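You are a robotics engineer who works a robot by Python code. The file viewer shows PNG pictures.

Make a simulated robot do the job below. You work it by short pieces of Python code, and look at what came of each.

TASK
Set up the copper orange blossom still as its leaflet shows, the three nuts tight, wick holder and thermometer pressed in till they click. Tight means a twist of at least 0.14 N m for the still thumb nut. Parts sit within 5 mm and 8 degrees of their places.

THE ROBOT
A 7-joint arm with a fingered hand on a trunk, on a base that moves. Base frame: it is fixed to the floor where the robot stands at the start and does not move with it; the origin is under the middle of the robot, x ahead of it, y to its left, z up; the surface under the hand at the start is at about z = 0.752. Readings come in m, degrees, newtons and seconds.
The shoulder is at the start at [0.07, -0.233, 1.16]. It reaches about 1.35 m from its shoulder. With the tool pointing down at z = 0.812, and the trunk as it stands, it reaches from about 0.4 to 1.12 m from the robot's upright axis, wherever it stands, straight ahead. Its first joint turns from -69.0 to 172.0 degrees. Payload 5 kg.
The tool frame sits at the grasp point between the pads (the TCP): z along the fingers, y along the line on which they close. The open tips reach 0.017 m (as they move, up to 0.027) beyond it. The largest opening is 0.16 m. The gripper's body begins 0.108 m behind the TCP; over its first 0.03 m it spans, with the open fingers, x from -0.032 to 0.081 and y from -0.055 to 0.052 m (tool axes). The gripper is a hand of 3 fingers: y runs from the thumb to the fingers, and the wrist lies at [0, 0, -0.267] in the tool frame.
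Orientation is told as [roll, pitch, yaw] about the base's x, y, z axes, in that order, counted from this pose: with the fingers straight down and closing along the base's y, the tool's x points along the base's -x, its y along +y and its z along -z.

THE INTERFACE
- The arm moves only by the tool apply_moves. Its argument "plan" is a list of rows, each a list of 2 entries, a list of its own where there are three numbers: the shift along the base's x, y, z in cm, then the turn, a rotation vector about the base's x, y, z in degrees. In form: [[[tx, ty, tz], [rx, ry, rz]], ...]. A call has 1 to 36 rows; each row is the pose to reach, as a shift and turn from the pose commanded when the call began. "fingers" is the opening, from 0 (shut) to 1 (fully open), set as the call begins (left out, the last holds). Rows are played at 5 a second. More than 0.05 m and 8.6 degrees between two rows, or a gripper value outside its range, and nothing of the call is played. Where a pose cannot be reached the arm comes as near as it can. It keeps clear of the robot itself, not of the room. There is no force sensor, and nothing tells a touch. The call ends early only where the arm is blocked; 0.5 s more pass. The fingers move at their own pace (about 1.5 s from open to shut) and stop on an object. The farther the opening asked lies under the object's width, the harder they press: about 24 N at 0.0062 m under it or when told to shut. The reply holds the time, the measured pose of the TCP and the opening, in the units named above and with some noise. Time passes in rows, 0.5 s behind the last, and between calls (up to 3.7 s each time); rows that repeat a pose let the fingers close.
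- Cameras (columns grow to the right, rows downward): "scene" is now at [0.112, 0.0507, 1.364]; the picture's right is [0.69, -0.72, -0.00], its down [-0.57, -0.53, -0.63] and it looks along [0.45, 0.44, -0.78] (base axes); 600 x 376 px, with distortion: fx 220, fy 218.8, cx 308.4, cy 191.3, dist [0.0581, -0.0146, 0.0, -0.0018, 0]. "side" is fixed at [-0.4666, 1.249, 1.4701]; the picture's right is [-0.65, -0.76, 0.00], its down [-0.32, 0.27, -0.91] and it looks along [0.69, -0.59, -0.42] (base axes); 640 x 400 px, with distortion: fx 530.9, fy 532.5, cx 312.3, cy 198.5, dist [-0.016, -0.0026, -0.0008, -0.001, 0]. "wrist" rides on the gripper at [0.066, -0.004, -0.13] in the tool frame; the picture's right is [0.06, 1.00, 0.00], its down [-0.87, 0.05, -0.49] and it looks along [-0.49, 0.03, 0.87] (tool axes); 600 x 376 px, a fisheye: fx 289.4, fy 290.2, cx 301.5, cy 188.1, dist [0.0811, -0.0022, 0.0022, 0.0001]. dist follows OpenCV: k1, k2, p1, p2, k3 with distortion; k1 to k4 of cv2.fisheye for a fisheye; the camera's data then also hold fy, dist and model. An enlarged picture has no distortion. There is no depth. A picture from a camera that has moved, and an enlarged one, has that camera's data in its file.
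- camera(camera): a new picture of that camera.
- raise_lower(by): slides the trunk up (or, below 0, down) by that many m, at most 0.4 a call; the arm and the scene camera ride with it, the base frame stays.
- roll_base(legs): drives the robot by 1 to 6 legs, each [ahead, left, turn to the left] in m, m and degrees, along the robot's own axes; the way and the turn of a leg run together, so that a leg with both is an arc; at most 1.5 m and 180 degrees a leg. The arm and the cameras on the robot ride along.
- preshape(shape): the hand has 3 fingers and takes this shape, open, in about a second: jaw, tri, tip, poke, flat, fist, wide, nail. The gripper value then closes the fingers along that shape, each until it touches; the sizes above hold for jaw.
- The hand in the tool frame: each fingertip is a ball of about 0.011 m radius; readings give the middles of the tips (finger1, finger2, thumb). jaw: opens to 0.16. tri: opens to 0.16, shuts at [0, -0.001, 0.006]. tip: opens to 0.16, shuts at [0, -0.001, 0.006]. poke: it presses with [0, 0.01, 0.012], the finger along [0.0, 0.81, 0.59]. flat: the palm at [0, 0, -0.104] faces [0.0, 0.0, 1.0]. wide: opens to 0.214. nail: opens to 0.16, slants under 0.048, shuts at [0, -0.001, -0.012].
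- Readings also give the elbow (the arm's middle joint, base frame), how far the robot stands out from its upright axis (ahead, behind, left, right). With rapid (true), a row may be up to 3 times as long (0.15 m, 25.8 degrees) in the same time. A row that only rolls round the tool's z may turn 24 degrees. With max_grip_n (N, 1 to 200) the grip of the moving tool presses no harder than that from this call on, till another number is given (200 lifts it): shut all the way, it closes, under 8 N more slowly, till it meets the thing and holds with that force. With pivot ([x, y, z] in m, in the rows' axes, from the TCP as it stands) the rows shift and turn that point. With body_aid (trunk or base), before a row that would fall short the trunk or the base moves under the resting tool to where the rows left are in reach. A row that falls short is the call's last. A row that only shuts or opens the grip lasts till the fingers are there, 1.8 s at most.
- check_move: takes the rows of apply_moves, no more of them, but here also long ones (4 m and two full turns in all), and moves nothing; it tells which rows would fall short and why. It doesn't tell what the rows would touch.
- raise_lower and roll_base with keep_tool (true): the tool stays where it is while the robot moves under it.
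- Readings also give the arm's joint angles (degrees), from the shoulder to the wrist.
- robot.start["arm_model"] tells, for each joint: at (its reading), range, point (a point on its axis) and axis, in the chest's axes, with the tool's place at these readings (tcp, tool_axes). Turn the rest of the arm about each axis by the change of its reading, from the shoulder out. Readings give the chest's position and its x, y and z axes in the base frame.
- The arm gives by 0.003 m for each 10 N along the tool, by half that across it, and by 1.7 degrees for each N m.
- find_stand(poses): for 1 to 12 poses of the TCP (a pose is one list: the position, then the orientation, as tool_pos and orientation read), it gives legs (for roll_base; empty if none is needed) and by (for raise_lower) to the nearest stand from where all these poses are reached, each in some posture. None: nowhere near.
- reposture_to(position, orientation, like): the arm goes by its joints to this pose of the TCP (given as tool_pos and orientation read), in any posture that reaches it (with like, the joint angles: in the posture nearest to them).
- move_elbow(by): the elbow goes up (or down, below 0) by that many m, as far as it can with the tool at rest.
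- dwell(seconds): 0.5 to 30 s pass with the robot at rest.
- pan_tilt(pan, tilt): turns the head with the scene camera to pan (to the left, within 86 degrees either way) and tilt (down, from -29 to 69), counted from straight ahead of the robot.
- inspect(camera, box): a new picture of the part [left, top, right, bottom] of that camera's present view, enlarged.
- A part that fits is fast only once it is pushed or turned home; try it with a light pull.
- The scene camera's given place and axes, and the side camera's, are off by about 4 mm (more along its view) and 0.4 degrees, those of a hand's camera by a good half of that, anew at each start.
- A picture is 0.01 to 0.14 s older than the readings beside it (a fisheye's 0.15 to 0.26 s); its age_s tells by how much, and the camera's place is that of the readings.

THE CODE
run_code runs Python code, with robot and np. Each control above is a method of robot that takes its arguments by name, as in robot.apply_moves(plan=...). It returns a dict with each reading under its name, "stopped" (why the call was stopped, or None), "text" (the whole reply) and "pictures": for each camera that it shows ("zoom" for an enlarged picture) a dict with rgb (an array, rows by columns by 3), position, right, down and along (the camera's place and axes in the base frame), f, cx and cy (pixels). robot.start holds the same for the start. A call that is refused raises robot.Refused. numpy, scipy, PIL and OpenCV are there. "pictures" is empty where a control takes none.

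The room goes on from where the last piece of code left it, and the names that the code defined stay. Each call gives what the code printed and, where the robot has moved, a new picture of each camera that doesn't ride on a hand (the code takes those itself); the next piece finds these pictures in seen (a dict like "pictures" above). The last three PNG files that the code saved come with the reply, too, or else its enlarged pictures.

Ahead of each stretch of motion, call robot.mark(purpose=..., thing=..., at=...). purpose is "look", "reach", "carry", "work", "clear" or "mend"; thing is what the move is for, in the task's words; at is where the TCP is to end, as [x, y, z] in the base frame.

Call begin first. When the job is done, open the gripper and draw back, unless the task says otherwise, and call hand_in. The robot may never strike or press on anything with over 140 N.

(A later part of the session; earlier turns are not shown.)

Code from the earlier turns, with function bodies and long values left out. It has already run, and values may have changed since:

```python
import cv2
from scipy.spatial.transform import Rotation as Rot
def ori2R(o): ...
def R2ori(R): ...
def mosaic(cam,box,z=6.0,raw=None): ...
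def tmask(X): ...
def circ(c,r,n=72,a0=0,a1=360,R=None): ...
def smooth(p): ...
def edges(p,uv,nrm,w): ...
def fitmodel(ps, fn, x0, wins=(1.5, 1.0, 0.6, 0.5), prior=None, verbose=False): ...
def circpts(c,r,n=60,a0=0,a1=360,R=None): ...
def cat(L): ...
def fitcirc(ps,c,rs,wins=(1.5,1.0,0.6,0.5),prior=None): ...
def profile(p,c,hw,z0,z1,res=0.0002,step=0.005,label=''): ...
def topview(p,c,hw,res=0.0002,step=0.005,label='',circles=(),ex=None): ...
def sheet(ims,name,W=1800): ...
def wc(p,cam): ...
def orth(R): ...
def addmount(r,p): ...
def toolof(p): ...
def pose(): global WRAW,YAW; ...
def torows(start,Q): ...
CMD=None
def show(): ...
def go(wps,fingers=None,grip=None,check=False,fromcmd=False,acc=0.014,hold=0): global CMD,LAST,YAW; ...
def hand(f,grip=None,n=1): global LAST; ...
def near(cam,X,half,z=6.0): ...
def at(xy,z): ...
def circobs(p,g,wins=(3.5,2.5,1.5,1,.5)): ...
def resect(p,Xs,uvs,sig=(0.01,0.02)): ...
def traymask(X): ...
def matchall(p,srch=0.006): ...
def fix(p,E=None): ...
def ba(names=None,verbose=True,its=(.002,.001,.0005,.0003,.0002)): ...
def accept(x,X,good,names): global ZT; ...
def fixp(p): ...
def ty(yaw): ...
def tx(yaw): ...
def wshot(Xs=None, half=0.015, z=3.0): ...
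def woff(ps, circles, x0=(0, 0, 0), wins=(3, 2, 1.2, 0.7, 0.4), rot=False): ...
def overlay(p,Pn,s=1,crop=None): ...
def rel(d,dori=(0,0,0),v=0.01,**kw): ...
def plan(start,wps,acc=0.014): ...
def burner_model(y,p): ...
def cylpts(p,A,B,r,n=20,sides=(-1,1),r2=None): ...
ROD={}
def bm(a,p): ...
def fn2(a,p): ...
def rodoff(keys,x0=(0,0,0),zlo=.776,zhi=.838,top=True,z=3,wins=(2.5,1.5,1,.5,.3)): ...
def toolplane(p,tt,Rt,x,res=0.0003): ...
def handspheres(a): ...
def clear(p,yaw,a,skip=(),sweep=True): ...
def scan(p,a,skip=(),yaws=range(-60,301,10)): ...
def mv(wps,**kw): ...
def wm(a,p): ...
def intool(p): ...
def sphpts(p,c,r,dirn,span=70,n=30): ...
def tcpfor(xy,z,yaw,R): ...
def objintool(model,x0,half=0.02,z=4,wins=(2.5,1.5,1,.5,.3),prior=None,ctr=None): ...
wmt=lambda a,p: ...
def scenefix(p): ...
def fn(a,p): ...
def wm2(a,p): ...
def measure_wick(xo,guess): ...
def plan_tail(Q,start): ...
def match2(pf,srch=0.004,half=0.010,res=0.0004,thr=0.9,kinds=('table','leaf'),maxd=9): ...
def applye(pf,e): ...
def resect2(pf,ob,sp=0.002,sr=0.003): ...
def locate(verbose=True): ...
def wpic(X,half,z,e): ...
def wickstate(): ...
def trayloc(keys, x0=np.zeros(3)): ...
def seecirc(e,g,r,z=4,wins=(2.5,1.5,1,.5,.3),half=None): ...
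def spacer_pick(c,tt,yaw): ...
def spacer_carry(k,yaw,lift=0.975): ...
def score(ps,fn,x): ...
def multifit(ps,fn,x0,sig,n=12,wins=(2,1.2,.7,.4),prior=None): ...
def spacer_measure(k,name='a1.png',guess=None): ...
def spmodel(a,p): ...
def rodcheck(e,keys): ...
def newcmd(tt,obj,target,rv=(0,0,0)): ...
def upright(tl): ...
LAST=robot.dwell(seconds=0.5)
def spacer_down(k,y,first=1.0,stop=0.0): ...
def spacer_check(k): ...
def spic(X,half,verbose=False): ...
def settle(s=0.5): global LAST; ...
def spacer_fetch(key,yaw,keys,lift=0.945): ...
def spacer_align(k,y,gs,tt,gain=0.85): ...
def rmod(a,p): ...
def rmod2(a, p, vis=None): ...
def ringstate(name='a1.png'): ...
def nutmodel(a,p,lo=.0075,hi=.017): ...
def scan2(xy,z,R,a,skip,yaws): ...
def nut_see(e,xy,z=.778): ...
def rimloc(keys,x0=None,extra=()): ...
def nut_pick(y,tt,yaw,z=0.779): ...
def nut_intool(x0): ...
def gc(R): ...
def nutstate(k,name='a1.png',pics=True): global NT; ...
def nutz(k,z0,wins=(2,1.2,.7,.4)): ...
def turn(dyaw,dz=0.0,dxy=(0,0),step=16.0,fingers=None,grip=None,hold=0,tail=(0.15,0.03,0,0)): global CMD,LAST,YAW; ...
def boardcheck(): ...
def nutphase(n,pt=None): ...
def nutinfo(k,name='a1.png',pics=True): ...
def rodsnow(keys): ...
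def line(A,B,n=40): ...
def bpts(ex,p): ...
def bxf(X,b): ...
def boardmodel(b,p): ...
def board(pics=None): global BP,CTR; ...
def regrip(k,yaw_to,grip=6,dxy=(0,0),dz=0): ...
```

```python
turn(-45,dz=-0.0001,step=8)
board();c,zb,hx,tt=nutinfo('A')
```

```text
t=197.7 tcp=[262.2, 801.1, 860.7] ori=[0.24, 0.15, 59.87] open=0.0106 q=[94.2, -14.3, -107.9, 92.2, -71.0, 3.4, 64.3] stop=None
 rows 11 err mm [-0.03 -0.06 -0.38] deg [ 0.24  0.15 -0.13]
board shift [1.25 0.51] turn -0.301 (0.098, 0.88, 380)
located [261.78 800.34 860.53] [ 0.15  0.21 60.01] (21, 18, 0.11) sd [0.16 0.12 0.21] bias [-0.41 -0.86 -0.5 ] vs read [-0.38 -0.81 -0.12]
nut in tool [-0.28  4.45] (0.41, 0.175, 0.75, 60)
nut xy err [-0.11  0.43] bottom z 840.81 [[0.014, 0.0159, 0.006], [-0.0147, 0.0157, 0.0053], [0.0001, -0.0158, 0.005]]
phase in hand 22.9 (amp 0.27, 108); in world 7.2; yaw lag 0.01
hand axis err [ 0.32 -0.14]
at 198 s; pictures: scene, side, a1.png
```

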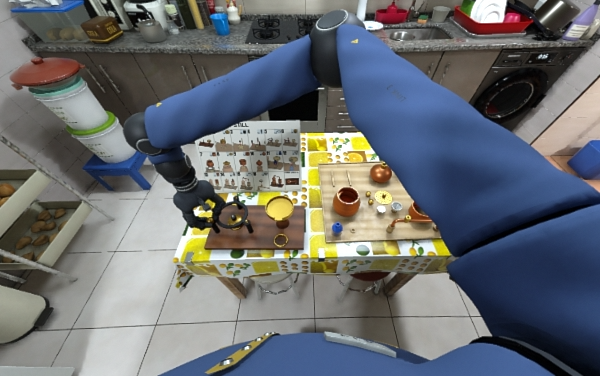

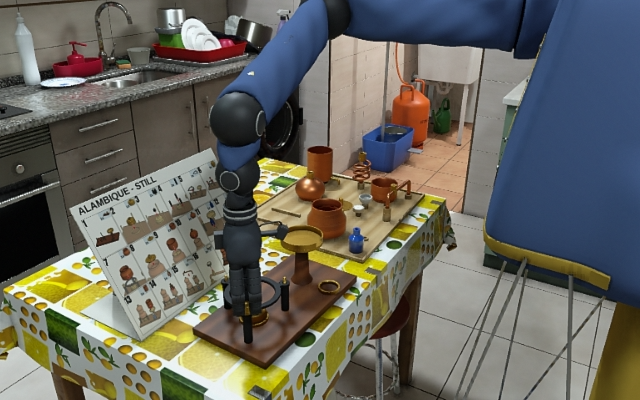

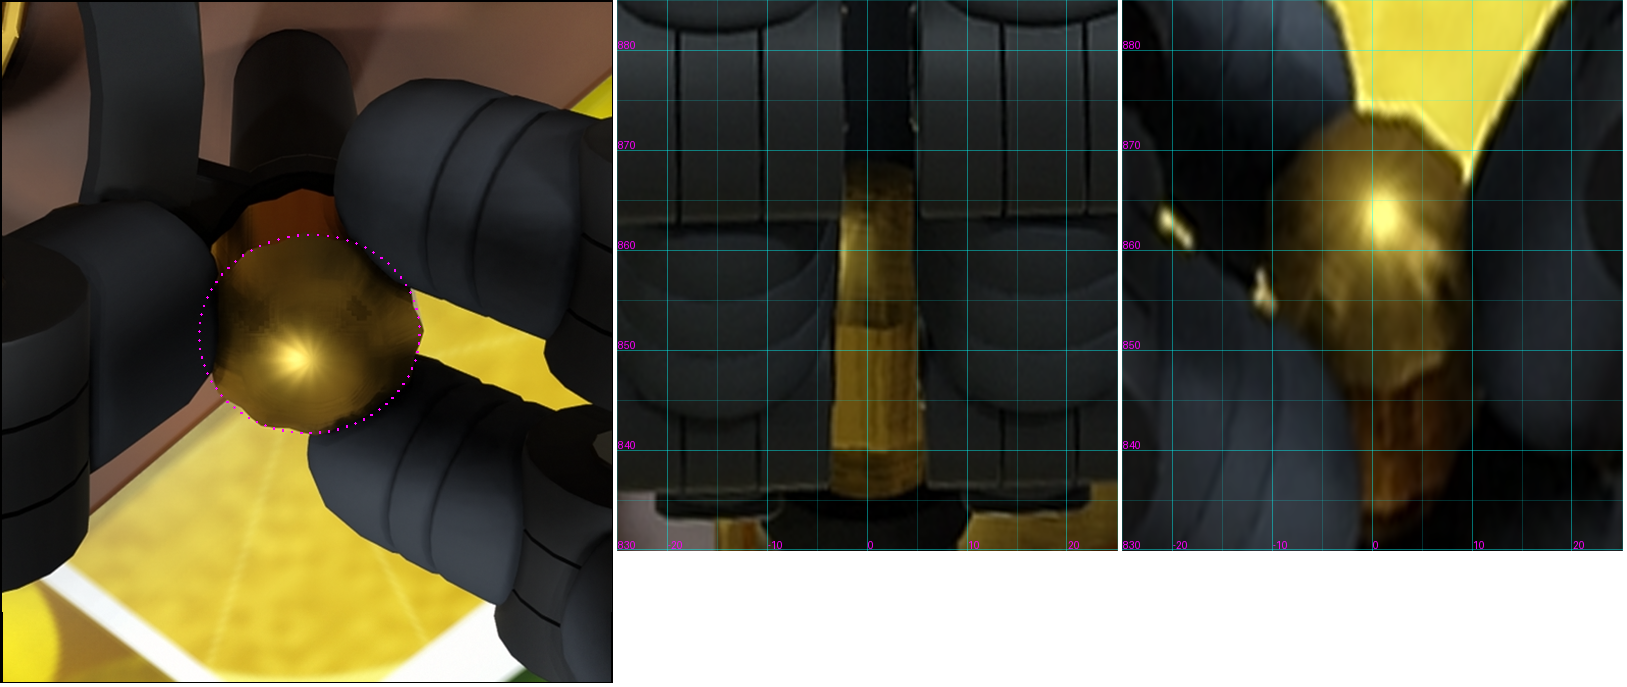

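```python
turn(-45,dz=0,step=8)
board();c,zb,hx,tt=nutinfo('A')
```

```text
t=200.4 tcp=[259.7, 799.8, 860.0] ori=[-0.02, 0.4, 14.89] open=0.0104 q=[94.5, -14.3, -108.4, 92.6, -70.3, 3.7, 109.9] stop=None
 rows 11 err mm [-0.23  0.35 -0.98] deg [-0.02  0.4  -0.11]
board shift [1.12 0.68] turn -0.308 (0.089, 0.91, 394)
located [259.39 798.67 860.58] [-0.13  0.37 15.2 ] (58, 47, 0.12) sd [0.07 0.07 0.11] bias [-0.5  -0.77 -0.45] vs read [-0.27 -1.12  0.53]
nut in tool [0.01 4.24] (0.47, 0.166, 0.72, 60)
nut xy err [0.22 0.2 ] bottom z 840.84 [[0.014, 0.0159, 0.006], [-0.0152, 0.0148, 0.0056], [-0.0003, -0.0164, 0.0046]]
phase in hand 22.1 (amp 0.26, 107); in world 23.1; yaw lag 0.20
hand axis err [ 0.35 -0.22]
at 200 s; pictures: scene, side, a1.png
```

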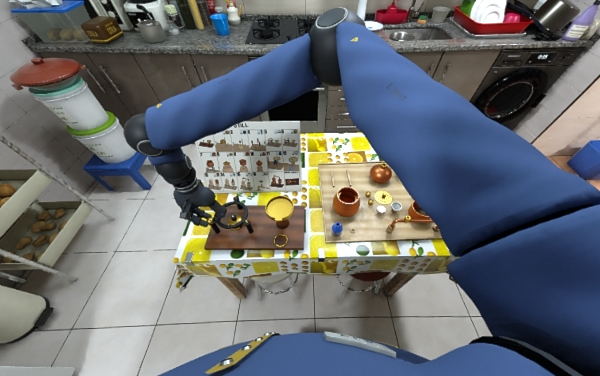

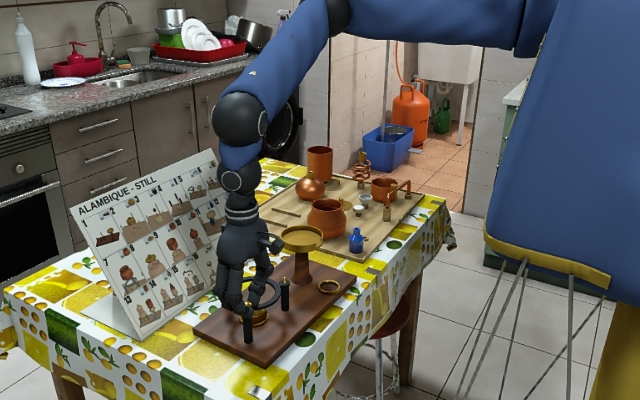

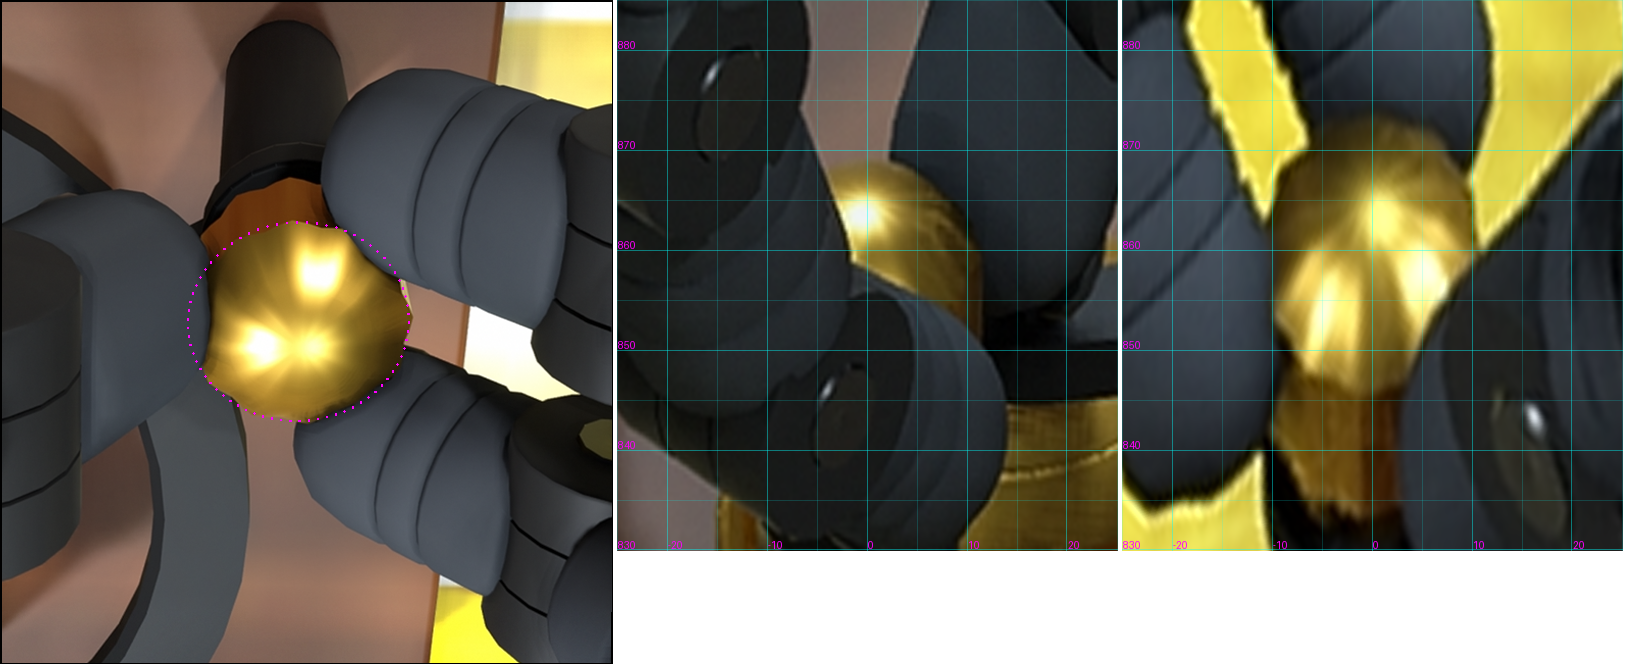

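```python
turn(-53,dz=0,step=8)
board();c,zb,hx,tt=nutinfo('A');zs=nutz('A',.8408)
psd=fix(near('side',at(ROD['A'],.845),0.02));profile(psd,at(ROD['A'],.85),0.016,0.822,0.875,res=0.00005).save('a2.png')
```

```text
t=202.9 tcp=[255.9, 801.7, 860.5] ori=[0.29, 0.05, -37.67] open=0.0097 q=[91.8, -13.8, -105.6, 92.5, -73.9, 0.7, 161.8] stop=None
 rows 12 err mm [-0.68  1.63 -0.57] deg [0.29 0.05 0.33]
board shift [1.14 0.63] turn -0.302 (0.093, 0.91, 407)
located [255.64 798.69 860.54] [  0.11   0.02 -37.71] (21, 18, 0.08) sd [0.13 0.08 0.26] bias [-0.92 -1.43 -0.49] vs read [-0.24 -3.06  0.08]
nut in tool [0.11 4.66] (0.5, 0.141, 0.75, 53)
nut xy err [ 0.35 -0.06] bottom z 840.82 [[0.0149, 0.0153, 0.006], [-0.0154, 0.0165, 0.0058], [0.0, -0.0162, 0.0046]]
phase in hand 6.7 (amp 0.27, 105); in world 15.6; yaw lag 0.29
hand axis err [-0.1  -0.81]
collar bottom z by side [840.86] (0.61, 0.05, 0.96, 23)
at 203 s; pictures: scene, side, a1.png, a2.png
```

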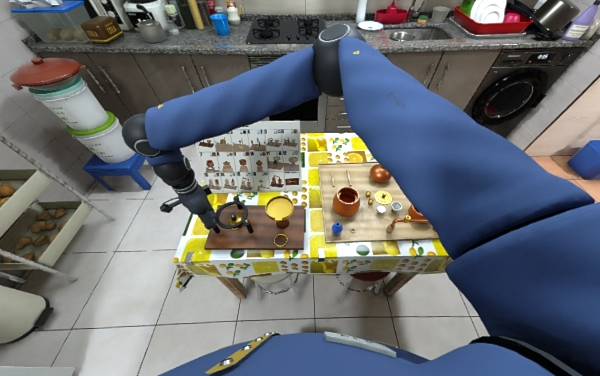

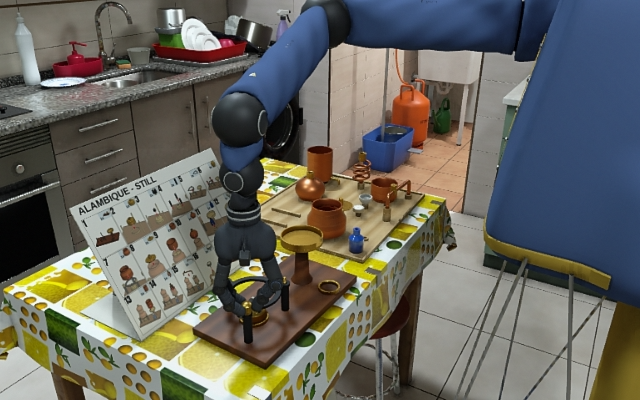

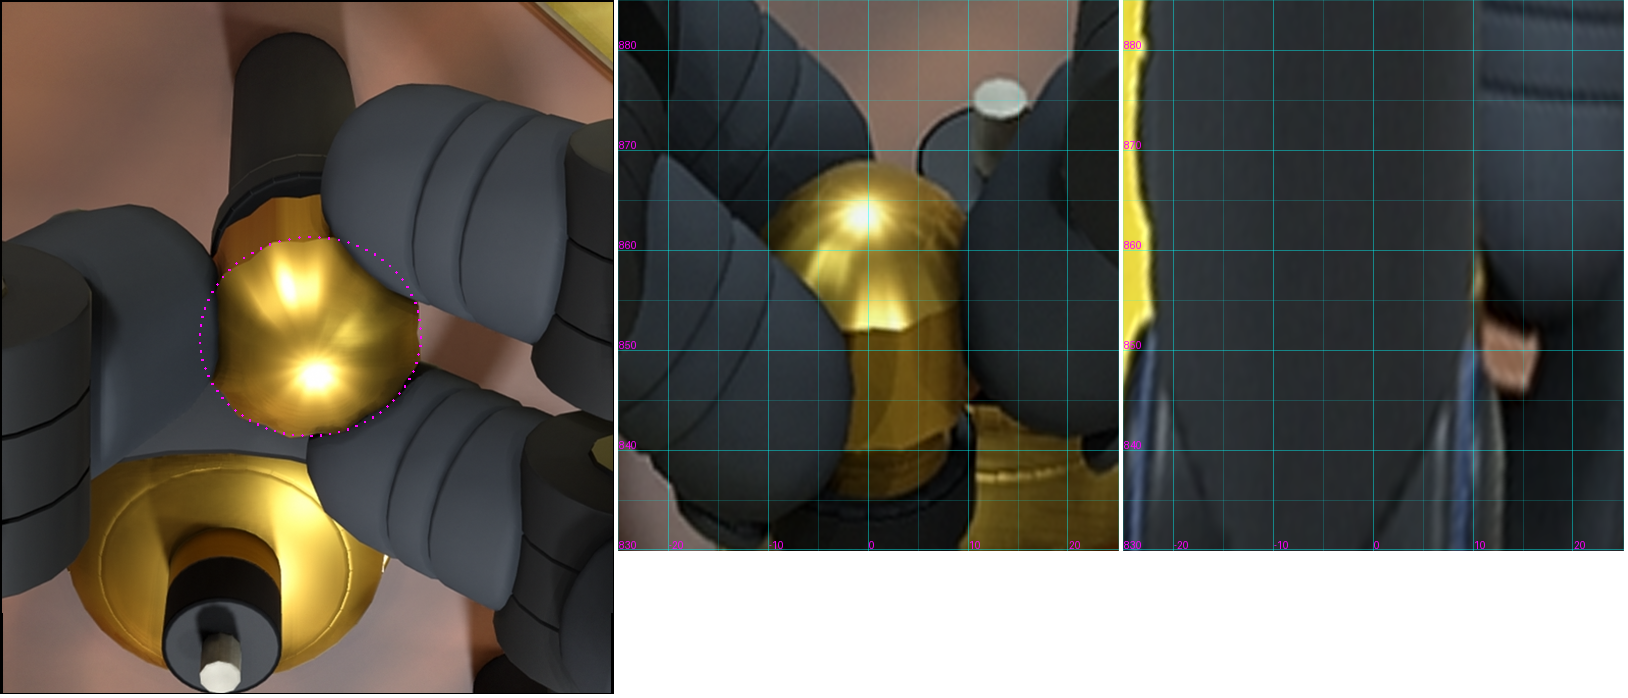

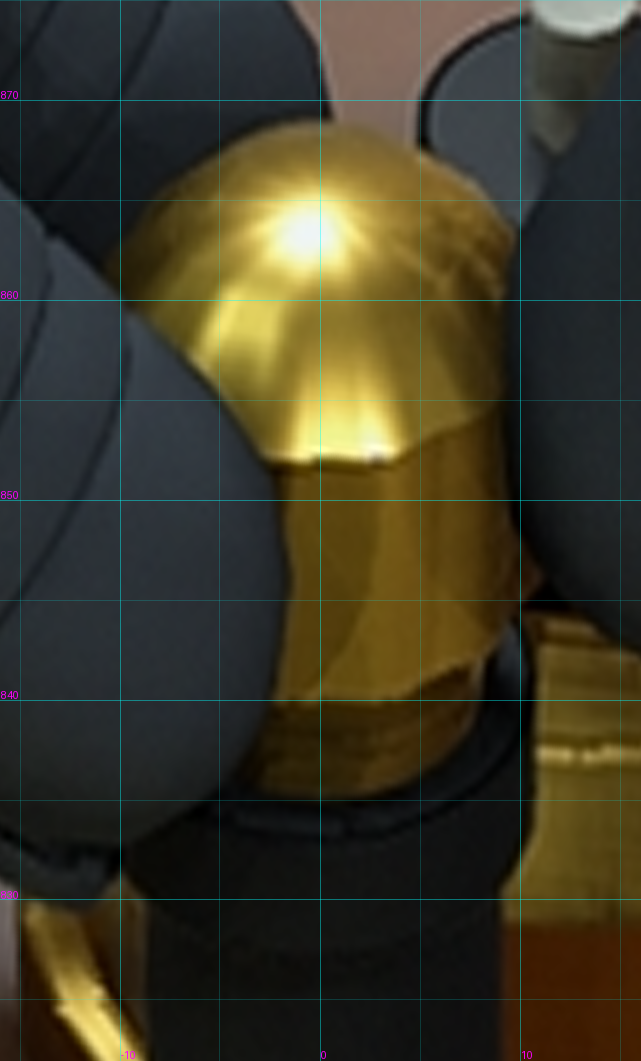

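```python
def yawnow(n=2):
    ys=[];pf=fix(mosaic('wrist',[30,0,570,330],z=3));ob=match2(pf);t,o=pose()
    e,q,cov=resect2(pf,ob);Rt=Rot.from_rotvec(e[3:]).as_matrix()@ori2R(o);yw_=R2ori(Rt)[2]
    return (yw_-CMD[1][2]+180)%360-180,q,(o[2]-CMD[1][2]),LAST['joint angles'][6],pf
def relyaw(pa,pb):
    # turn of the wrist camera between two pictures, from features on the far background
    ga=cv2.cvtColor(pa['rgb'],cv2.COLOR_RGB2GRAY);gb=cv2.cvtColor(pb['rgb'],cv2.COLOR_RGB2GRAY)
    return None
ya=yawnow();print(ya[:4])
hand(0.19,n=2)
yb_=yawnow();print(yb_[:4],'spring',ya[0]-yb_[0],'-> N m',(ya[0]-yb_[0])/1.7)
c,zb,hx,tt=nutinfo('A')
```

```text
(np.float64(0.2798266073408513), (21, 18, 0.1), np.float64(0.32833801462314227), 161.8)
t=204.3 tcp=[258.8, 800.8, 860.2] ori=[0.12, -0.06, -38.25] open=0.03 q=[91.8, -13.7, -105.5, 92.5, -74.0, 0.7, 162.2] stop=None
 tips [[14.9, 26.4, 6.0], [-16.1, 25.7, 7.1], [-0.4, -27.4, 4.9]]
(np.float64(-0.14300137360893928), (35, 31, 0.09), np.float64(-0.2535679142985927), 162.2) spring 0.42282798094979057 -> N m 0.24872234173517094
located [256.87 798.17 860.77] [  0.08   0.07 -38.12] (37, 34, 0.08) sd [0.09 0.06 0.18] bias [ 0.3  -1.94 -0.26] vs read [-1.91 -2.65  0.59]
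nut in tool [1.39 4.25] (0.66, 0.164, 0.76, 72)
nut xy err [ 0.34 -0.12] bottom z 841.05 [[0.0149, 0.0264, 0.006], [-0.0161, 0.0257, 0.0071], [-0.0004, -0.0274, 0.0049]]
phase in hand 6.2 (amp 0.26, 106); in world 15.7; yaw lag -0.12
hand axis err [ 1.15 -1.34]
at 204 s; pictures: scene, side, a1.png
```

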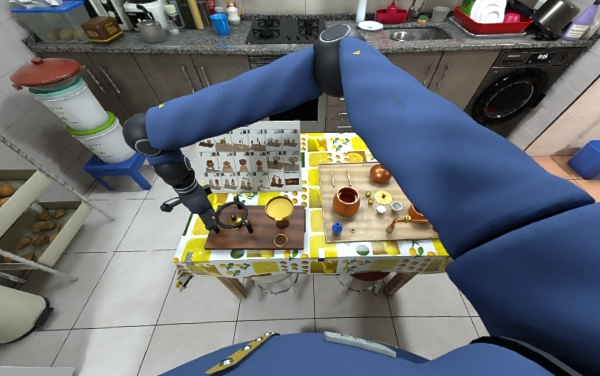

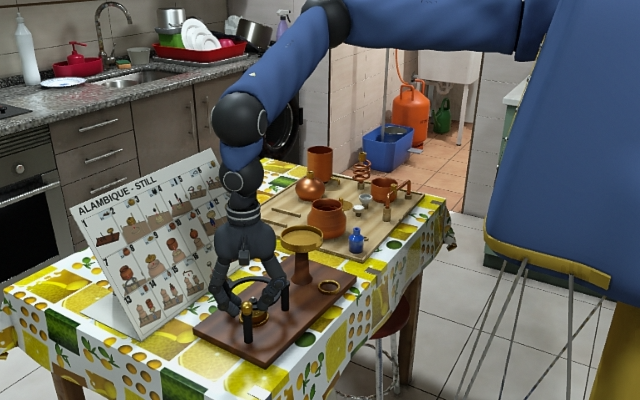

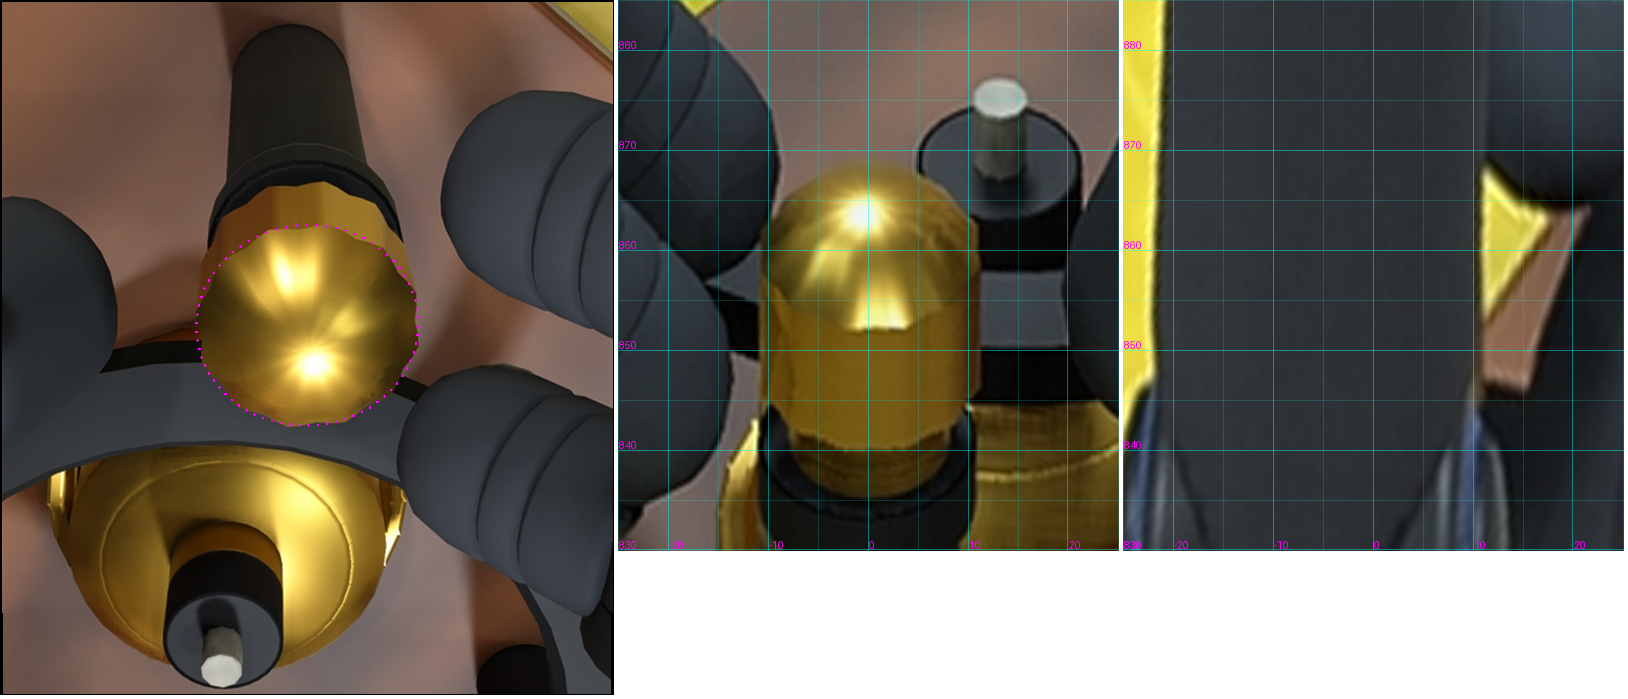

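```python
def release_torque(k):
    ya=yawnow();j0=LAST['joint angles'][6];hand(0.19,n=2);yb_=yawnow()
    print('lag',round(ya[0],2),ya[1],'->',round(yb_[0],2),yb_[1],'spring',round(ya[0]-yb_[0],2),'N m',round((ya[0]-yb_[0])/1.7,2),'j7',j0,LAST['joint angles'][6])
turn(36,dxy=(-0.0005,0.0009),step=12,tail=(0.1,0));hand(0,grip=16)
c,zb,hx,tt=nutinfo('A',pics=False)
turn(-26,step=6)
board();c,zb,hx,tt=nutinfo('A',pics=False)
release_torque('A');c,zb,hx,tt=nutinfo('A')
```

```text
t=205.7 tcp=[258.8, 801.3, 860.8] ori=[-0.01, 0.16, -1.84] open=0.0299 q=[95.6, -14.7, -109.1, 93.1, -69.2, 4.3, 127.6] stop=None
 rows 6 err mm [ 0.54  1.05 -0.21] deg [-0.01  0.16  0.16]
t=207.0 tcp=[258.7, 802.1, 860.3] ori=[0.01, 0.28, -2.16] open=0.01 q=[95.6, -14.7, -109.1, 93.1, -69.2, 4.2, 127.7] stop=None
 tips [[15.1, 14.9, 6.3], [-14.8, 15.6, 7.7], [0.4, -17.6, 4.9]]
located [257.6  798.98 861.77] [ 0.01  0.27 -2.06] (36, 30, 0.09) sd [0.11 0.09 0.17] bias [-0.67 -1.23  0.74] vs read [-1.14 -3.17  1.49]
nut in tool [-0.33  3.51] (0.6, 0.14, 0.71, 72)
nut xy err [-0.01 -0.02] bottom z 842.04 [[0.0151, 0.0149, 0.0063], [-0.0148, 0.0156, 0.0077], [0.0004, -0.0176, 0.0049]]
phase in hand 12.2 (amp 0.26, 108); in world 15.8; yaw lag -0.06
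hand axis err [-0.32  0.28]
t=209.2 tcp=[258.0, 801.8, 860.0] ori=[-0.01, 0.13, -27.86] open=0.0083 q=[92.9, -14.0, -106.5, 92.7, -72.6, 1.9, 152.4] stop=None
 rows 10 err mm [ 1.38  1.11 -1.08] deg [-0.01  0.13  0.14]
board shift [1.11 0.68] turn -0.297 (0.096, 0.9, 407)
located [255.46 799.33 860.89] [ -0.05   0.12 -27.83] (38, 31, 0.14) sd [0.11 0.07 0.19] bias [-1.16 -1.32 -0.14] vs read [-2.53 -2.43  0.94]
nut in tool [-0.87  4.17] (0.41, 0.17, 0.63, 54)
nut xy err [0.15 0.06] bottom z 841.16 [[0.0155, 0.0122, 0.0052], [-0.0148, 0.0156, 0.0077], [0.0, -0.0147, 0.0055]]
phase in hand 25.3 (amp 0.26, 98); in world 6.9; yaw lag 0.17
hand axis err [-0.79  0.14]
t=210.7 tcp=[257.5, 802.1, 860.6] ori=[0.06, 0.07, -28.01] open=0.0305 q=[93.0, -14.0, -106.5, 92.6, -72.7, 1.9, 152.6] stop=None
 tips [[15.2, 26.4, 5.9], [-14.6, 25.7, 6.4], [-0.5, -28.4, 4.0]]
lag 0.12 (35, 25, 0.17) -> -0.06 (32, 26, 0.15) spring 0.19 N m 0.11 j7 152.4 152.6
located [256.12 799.19 861.42] [ -0.     0.12 -28.05] (35, 31, 0.1) sd [0.11 0.06 0.17] bias [-0.5  -1.46  0.39] vs read [-1.4  -2.89  0.8 ]
nut in tool [-0.04  3.87] (0.6, 0.177, 0.72, 72)
nut xy err [-0.05  0.03] bottom z 841.69 [[0.0152, 0.0264, 0.0059], [-0.0146, 0.0257, 0.0064], [-0.0005, -0.0284, 0.004]]
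phase in hand 24.4 (amp 0.26, 105); in world 7.5; yaw lag -0.05
hand axis err [-0.12 -0.01]
at 211 s; pictures: scene, side, a1.png
```

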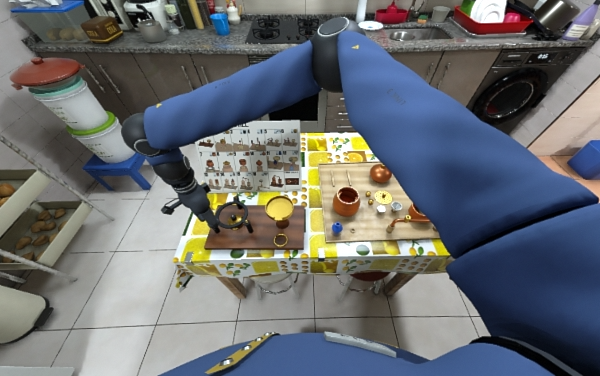

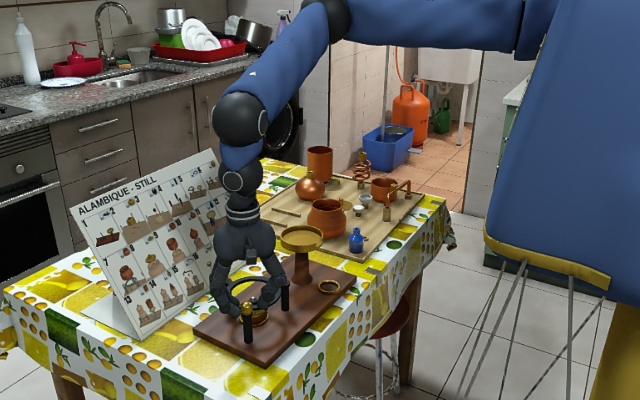

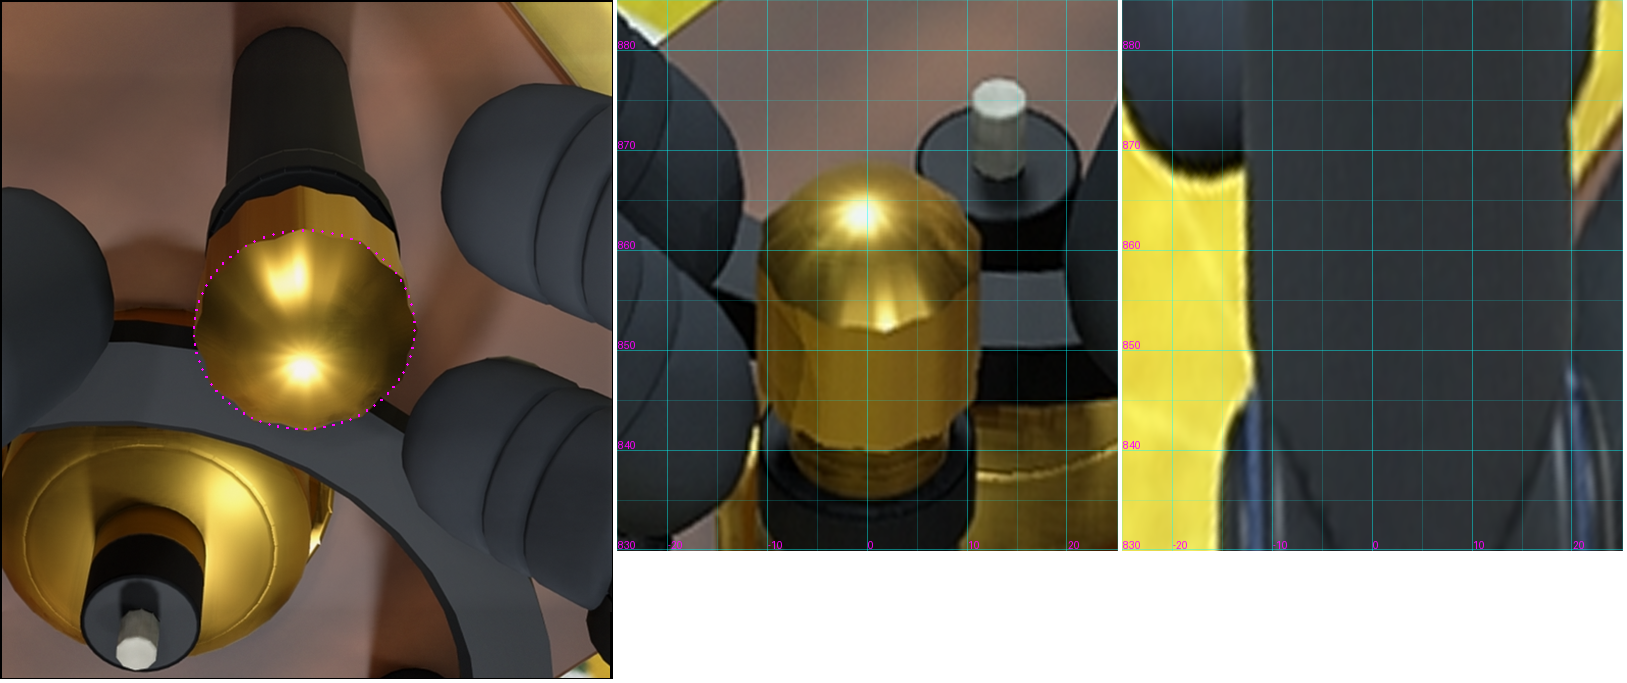

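```python
turn(34,dxy=(0.0001,0.0),step=12,tail=(0.1,0));hand(0,grip=24)
c,zb,hx,tt=nutinfo('A',pics=False)
turn(-36,step=7)
board();c,zb,hx,tt=nutinfo('A',pics=False)
release_torque('A');c,zb,hx,tt=nutinfo('A')
```

```text
t=212.4 tcp=[260.1, 802.4, 860.6] ori=[0.04, 0.32, 5.67] open=0.0305 q=[96.4, -14.9, -110.0, 93.0, -68.0, 5.1, 120.0] stop=None
 rows 6 err mm [ 1.17  2.16 -0.39] deg [ 0.04  0.32 -0.33]
t=213.7 tcp=[260.2, 802.0, 860.1] ori=[0.02, 0.31, 5.62] open=0.0102 q=[96.3, -14.9, -110.0, 93.1, -68.1, 5.0, 120.1] stop=None
 tips [[15.1, 16.0, 5.8], [-15.3, 15.3, 5.0], [-0.5, -17.3, 4.9]]
located [259.04 799.34 861.69] [0.03 0.36 5.78] (41, 35, 0.11) sd [0.15 0.1  0.25] bias [ 0.14 -0.88  0.66] vs read [-1.15 -2.65  1.55]
nut in tool [0.68 3.08] (0.59, 0.128, 0.73, 70)
nut xy err [ 0.02 -0.21] bottom z 841.97 [[0.0151, 0.016, 0.0058], [-0.0153, 0.0153, 0.005], [-0.0005, -0.0173, 0.0049]]
phase in hand 28.3 (amp 0.26, 107); in world 7.5; yaw lag -0.22
hand axis err [0.63 0.57]
t=216.0 tcp=[256.3, 801.4, 860.5] ori=[-0.16, 0.04, -29.53] open=0.0091 q=[92.7, -14.0, -106.2, 92.5, -73.1, 1.9, 153.9] stop=None
 rows 11 err mm [-0.3   0.71 -0.49] deg [-0.16  0.04  0.47]
board shift [1.14 0.56] turn -0.295 (0.087, 0.9, 412)
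located [256.27 799.15 860.37] [ -0.21   0.07 -29.55] (57, 41, 0.14) sd [0.07 0.05 0.12] bias [-0.33 -1.56 -0.66] vs read [-0.04 -2.27 -0.17]
nut in tool [-0.12  4.13] (0.39, 0.192, 0.63, 51)
nut xy err [0.35 0.26] bottom z 840.62 [[0.0146, 0.0128, 0.0058], [-0.0153, 0.0153, 0.005], [0.0006, -0.0147, 0.0033]]
phase in hand 5.4 (amp 0.26, 99); in world 25.1; yaw lag 0.45
hand axis err [0.09 0.04]
t=217.4 tcp=[256.8, 802.1, 860.7] ori=[-0.09, 0.09, -29.85] open=0.031 q=[92.8, -14.0, -106.1, 92.4, -73.1, 1.9, 154.1] stop=None
 tips [[14.8, 26.2, 6.4], [-14.8, 26.2, 5.6], [-0.6, -26.9, 5.2]]
lag 0.45 (53, 38, 0.18) -> 0.18 (40, 33, 0.13) spring 0.27 N m 0.16 j7 153.9 154.1
located [255.71 800.2  861.09] [ -0.11   0.08 -29.81] (46, 39, 0.15) sd [0.08 0.06 0.13] bias [-0.89 -0.52  0.06] vs read [-1.11 -1.9   0.4 ]
nut in tool [-0.75  3.46] (0.59, 0.188, 0.71, 72)
nut xy err [0.02 0.41] bottom z 841.35 [[0.0148, 0.0262, 0.0064], [-0.0148, 0.0262, 0.0056], [-0.0006, -0.0269, 0.0052]]
phase in hand 4.5 (amp 0.27, 107); in world 25.7; yaw lag 0.19
hand axis err [-0.45  1.07]
at 217 s; pictures: scene, side, a1.png
```

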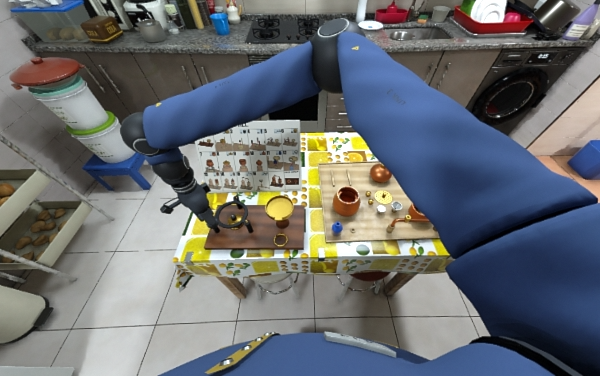

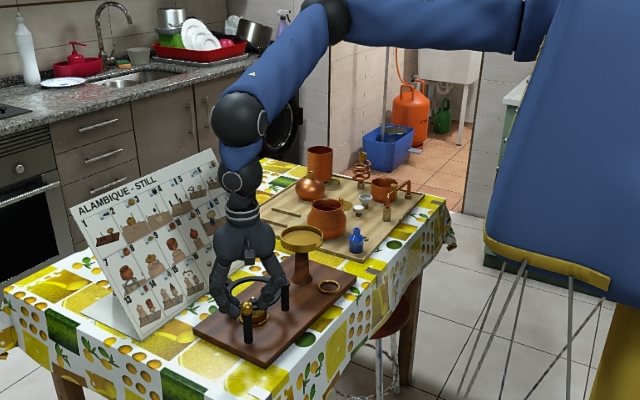

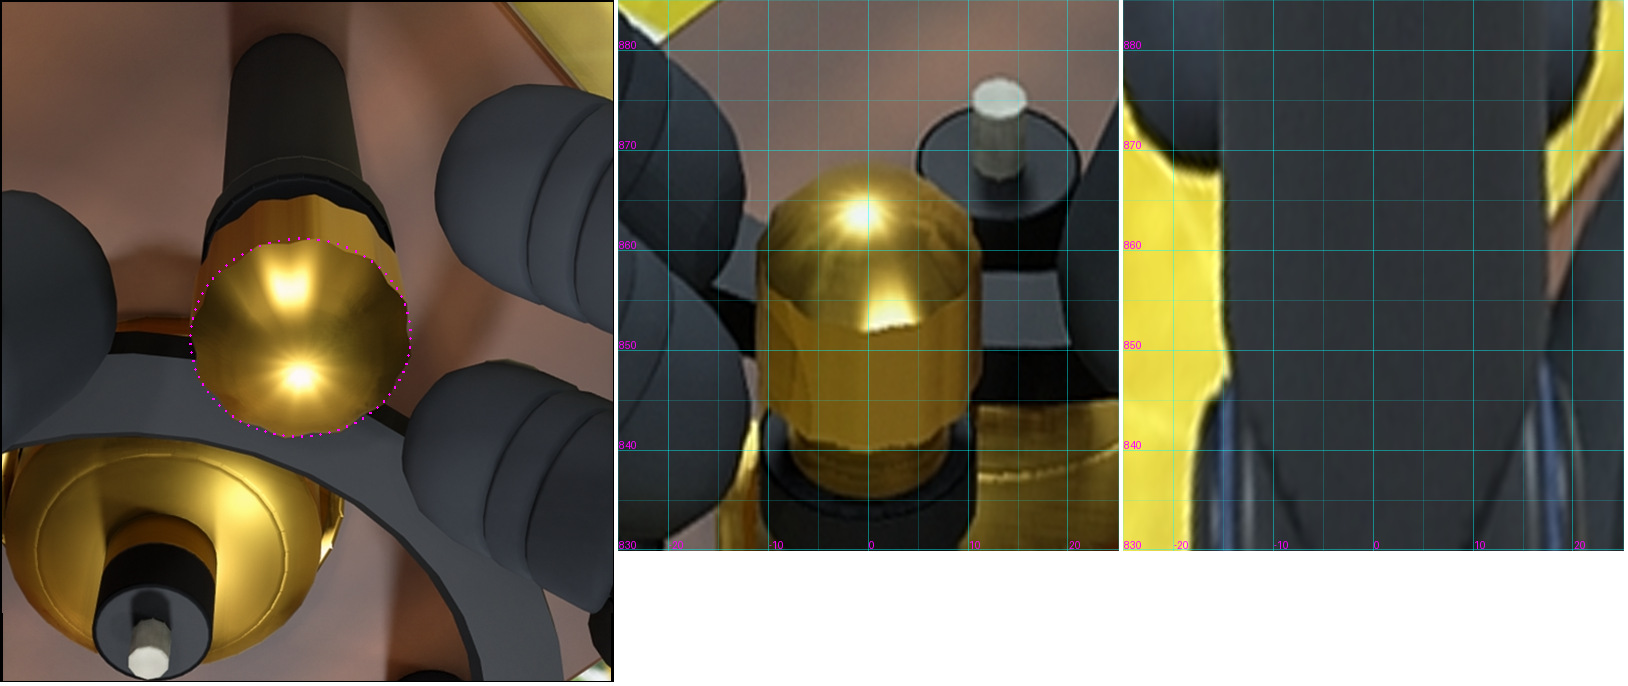

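```python
turn(62,dxy=(0.0001,-0.0004),step=16,tail=(0.1,0));hand(0,grip=200)
c,zb,hx,tt=nutinfo('A',pics=False)
turn(-25,step=7)
c,zb,hx,tt=nutinfo('A',pics=False)
turn(-40,step=7)
board();c,zb,hx,tt=nutinfo('A',pics=False)
release_torque('A');c,zb,hx,tt=nutinfo('A')
```

```text
t=219.3 tcp=[260.4, 801.7, 860.8] ori=[0.16, 0.24, 31.81] open=0.031 q=[99.1, -15.9, -112.8, 93.5, -64.3, 7.2, 95.3] stop=None
 rows 7 err mm [-0.26  1.3  -0.19] deg [ 0.16  0.24 -0.19]
t=220.6 tcp=[260.4, 801.2, 860.5] ori=[0.12, 0.26, 31.75] open=0.0114 q=[99.0, -15.8, -112.8, 93.5, -64.3, 7.2, 95.4] stop=None
 tips [[15.1, 15.7, 5.7], [-15.4, 17.3, 5.5], [0.9, -15.7, 4.9]]
located [259.61 799.94 861.59] [ 0.06  0.25 31.73] (52, 41, 0.07) sd [0.08 0.1  0.13] bias [-1.01 -0.44  0.55] vs read [-0.79 -1.3   1.07]
nut in tool [0.22 3.37] (0.51, 0.171, 0.67, 69)
nut xy err [-0.41  0.27] bottom z 841.86 [[0.0151, 0.0157, 0.0057], [-0.0154, 0.0173, 0.0055], [0.0009, -0.0157, 0.0049]]
phase in hand 6.1 (amp 0.26, 107); in world 25.6; yaw lag -0.27
hand axis err [-0.44  0.75]
t=222.5 tcp=[258.4, 799.6, 859.6] ori=[0.15, 0.53, 7.3] open=0.0105 q=[96.0, -14.7, -110.0, 93.3, -67.9, 4.7, 118.5] stop=None
 rows 9 err mm [-0.64 -0.24 -1.41] deg [0.15 0.53 0.3 ]
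located [257.32 797.82 860.33] [0.19 0.46 7.34] (54, 44, 0.11) sd [0.07 0.05 0.08] bias [-1.74 -2.01 -0.7 ] vs read [-1.11 -1.77  0.71]
nut in tool [-1.66  4.8 ] (0.39, 0.153, 0.77, 53)
nut xy err [0.29 0.37] bottom z 840.6 [[0.0145, 0.0127, 0.0055], [-0.0154, 0.0173, 0.0055], [0.0004, -0.015, 0.0036]]
phase in hand 16.8 (amp 0.27, 94); in world 20.5; yaw lag 0.34
hand axis err [-1.22 -0.83]
t=224.8 tcp=[255.8, 801.8, 860.0] ori=[0.02, 0.38, -32.58] open=0.0089 q=[91.6, -13.7, -105.6, 92.4, -73.6, 0.8, 156.6] stop=None
 rows 11 err mm [-0.75  1.41 -1.06] deg [0.02 0.38 0.42]
board shift [1.67 0.86] turn -0.46 (0.088, 0.92, 410)
located [253.74 799.28 860.93] [ -0.06   0.38 -32.57] (33, 28, 0.08) sd [0.11 0.07 0.2 ] bias [-2.79 -1.14 -0.11] vs read [-2.05 -2.55  0.95]
nut in tool [-2.48  5.91] (0.33, 0.128, 0.78, 41)
nut xy err [0.28 0.06] bottom z 841.17 [[0.015, 0.0046, 0.0029], [-0.0143, 0.0192, 0.0061], [-0.0005, -0.0142, 0.004]]
phase in hand 7.4 (amp 0.26, 72); in world 20.1; yaw lag 0.43
hand axis err [-2.94 -0.39]
t=226.5 tcp=[257.0, 802.4, 861.4] ori=[0.07, 0.24, -32.97] open=0.0315 q=[91.6, -13.7, -105.7, 92.4, -73.8, 0.8, 156.8] stop=None
 tips [[15.7, 25.7, 6.2], [-14.6, 25.3, 6.5], [0.4, -26.8, 3.4]]
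lag 0.41 (29, 25, 0.08) -> 0.14 (28, 23, 0.1) spring 0.28 N m 0.16 j7 156.6 156.8
located [255.59 798.79 861.01] [ -0.02   0.23 -32.87] (35, 30, 0.11) sd [0.09 0.06 0.15] bias [-0.94 -1.63 -0.02] vs read [-1.4  -3.57 -0.42]
nut in tool [-0.55  5.35] (0.64, 0.144, 0.69, 72)
nut xy err [0.23 0.11] bottom z 841.28 [[0.0157, 0.0257, 0.0062], [-0.0146, 0.0253, 0.0065], [0.0004, -0.0268, 0.0034]]
phase in hand 6.5 (amp 0.26, 106); in world 20.7; yaw lag 0.13
hand axis err [-1.07 -0.9 ]
at 226 s; pictures: scene, side, a1.png
```

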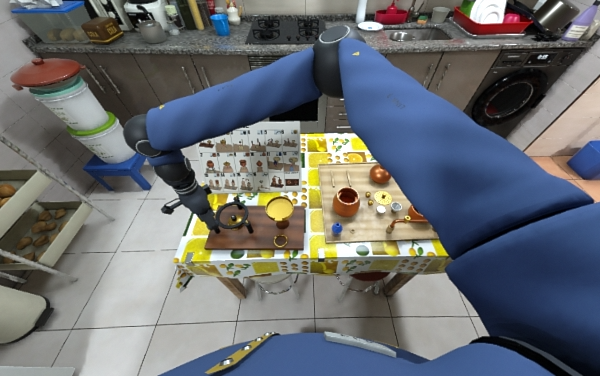

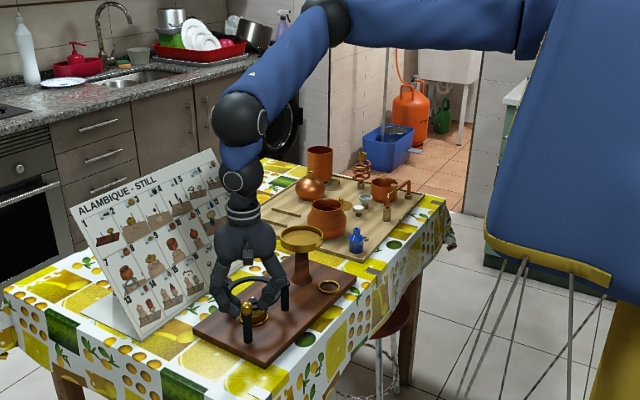

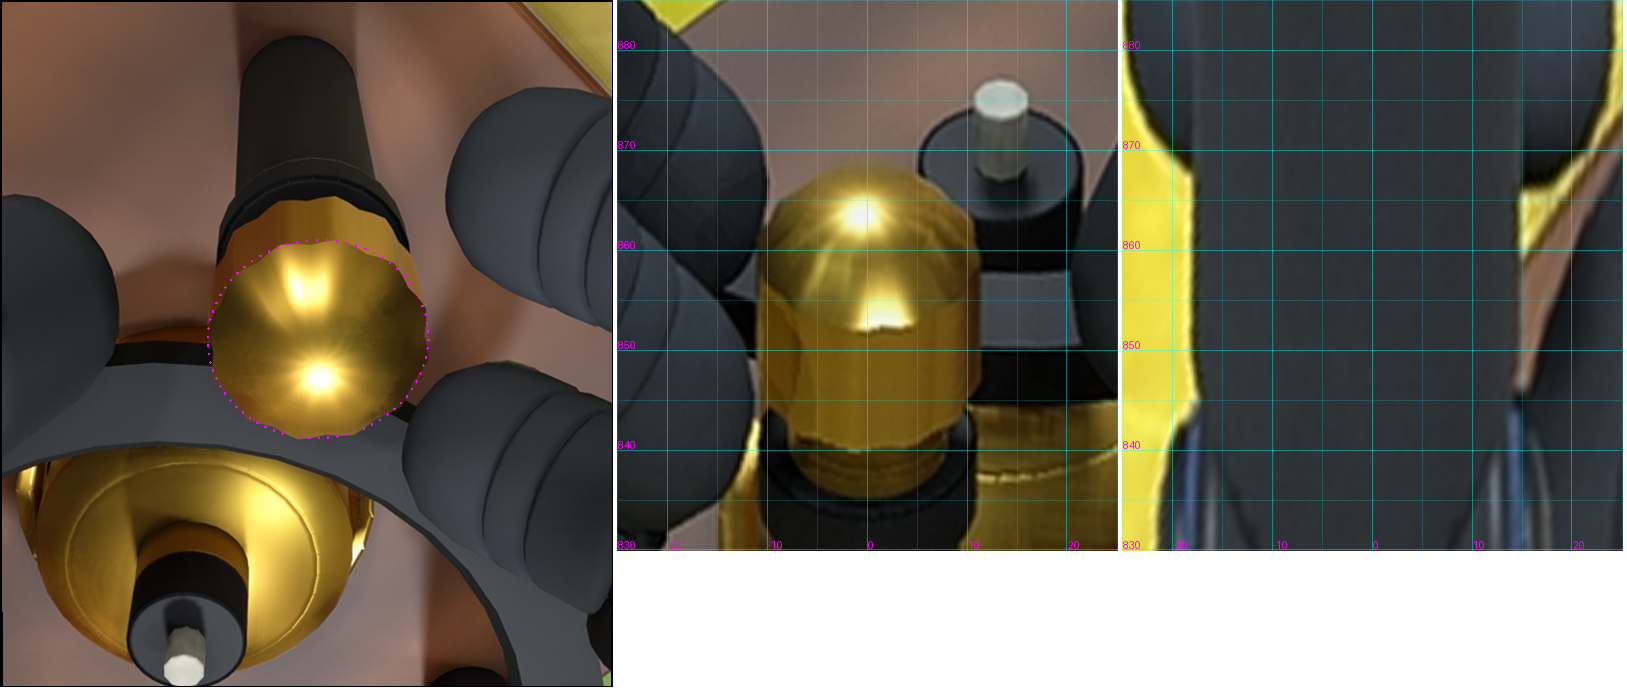

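```python
import inspect as _i
from PIL import Image
ps=robot.camera(camera='scene')['pictures']['scene'];pd=robot.camera(camera='side')['pictures']['side']
Image.fromarray(ps['rgb']).resize((1200,752),Image.LANCZOS).save('a1.png');Image.fromarray(pd['rgb']).resize((1280,800),Image.LANCZOS).save('a2.png')
import os;print(sorted(os.listdir('.'))[-60:])
```

```text
['.link', '.mark', '.new', '.shown', 'a1.png', 'a2.png', 'a3.png', 'cal.pkl', 'now.json', 'pics', 'printed.txt']
at 226 s; pictures: a1.png, a2.png
```

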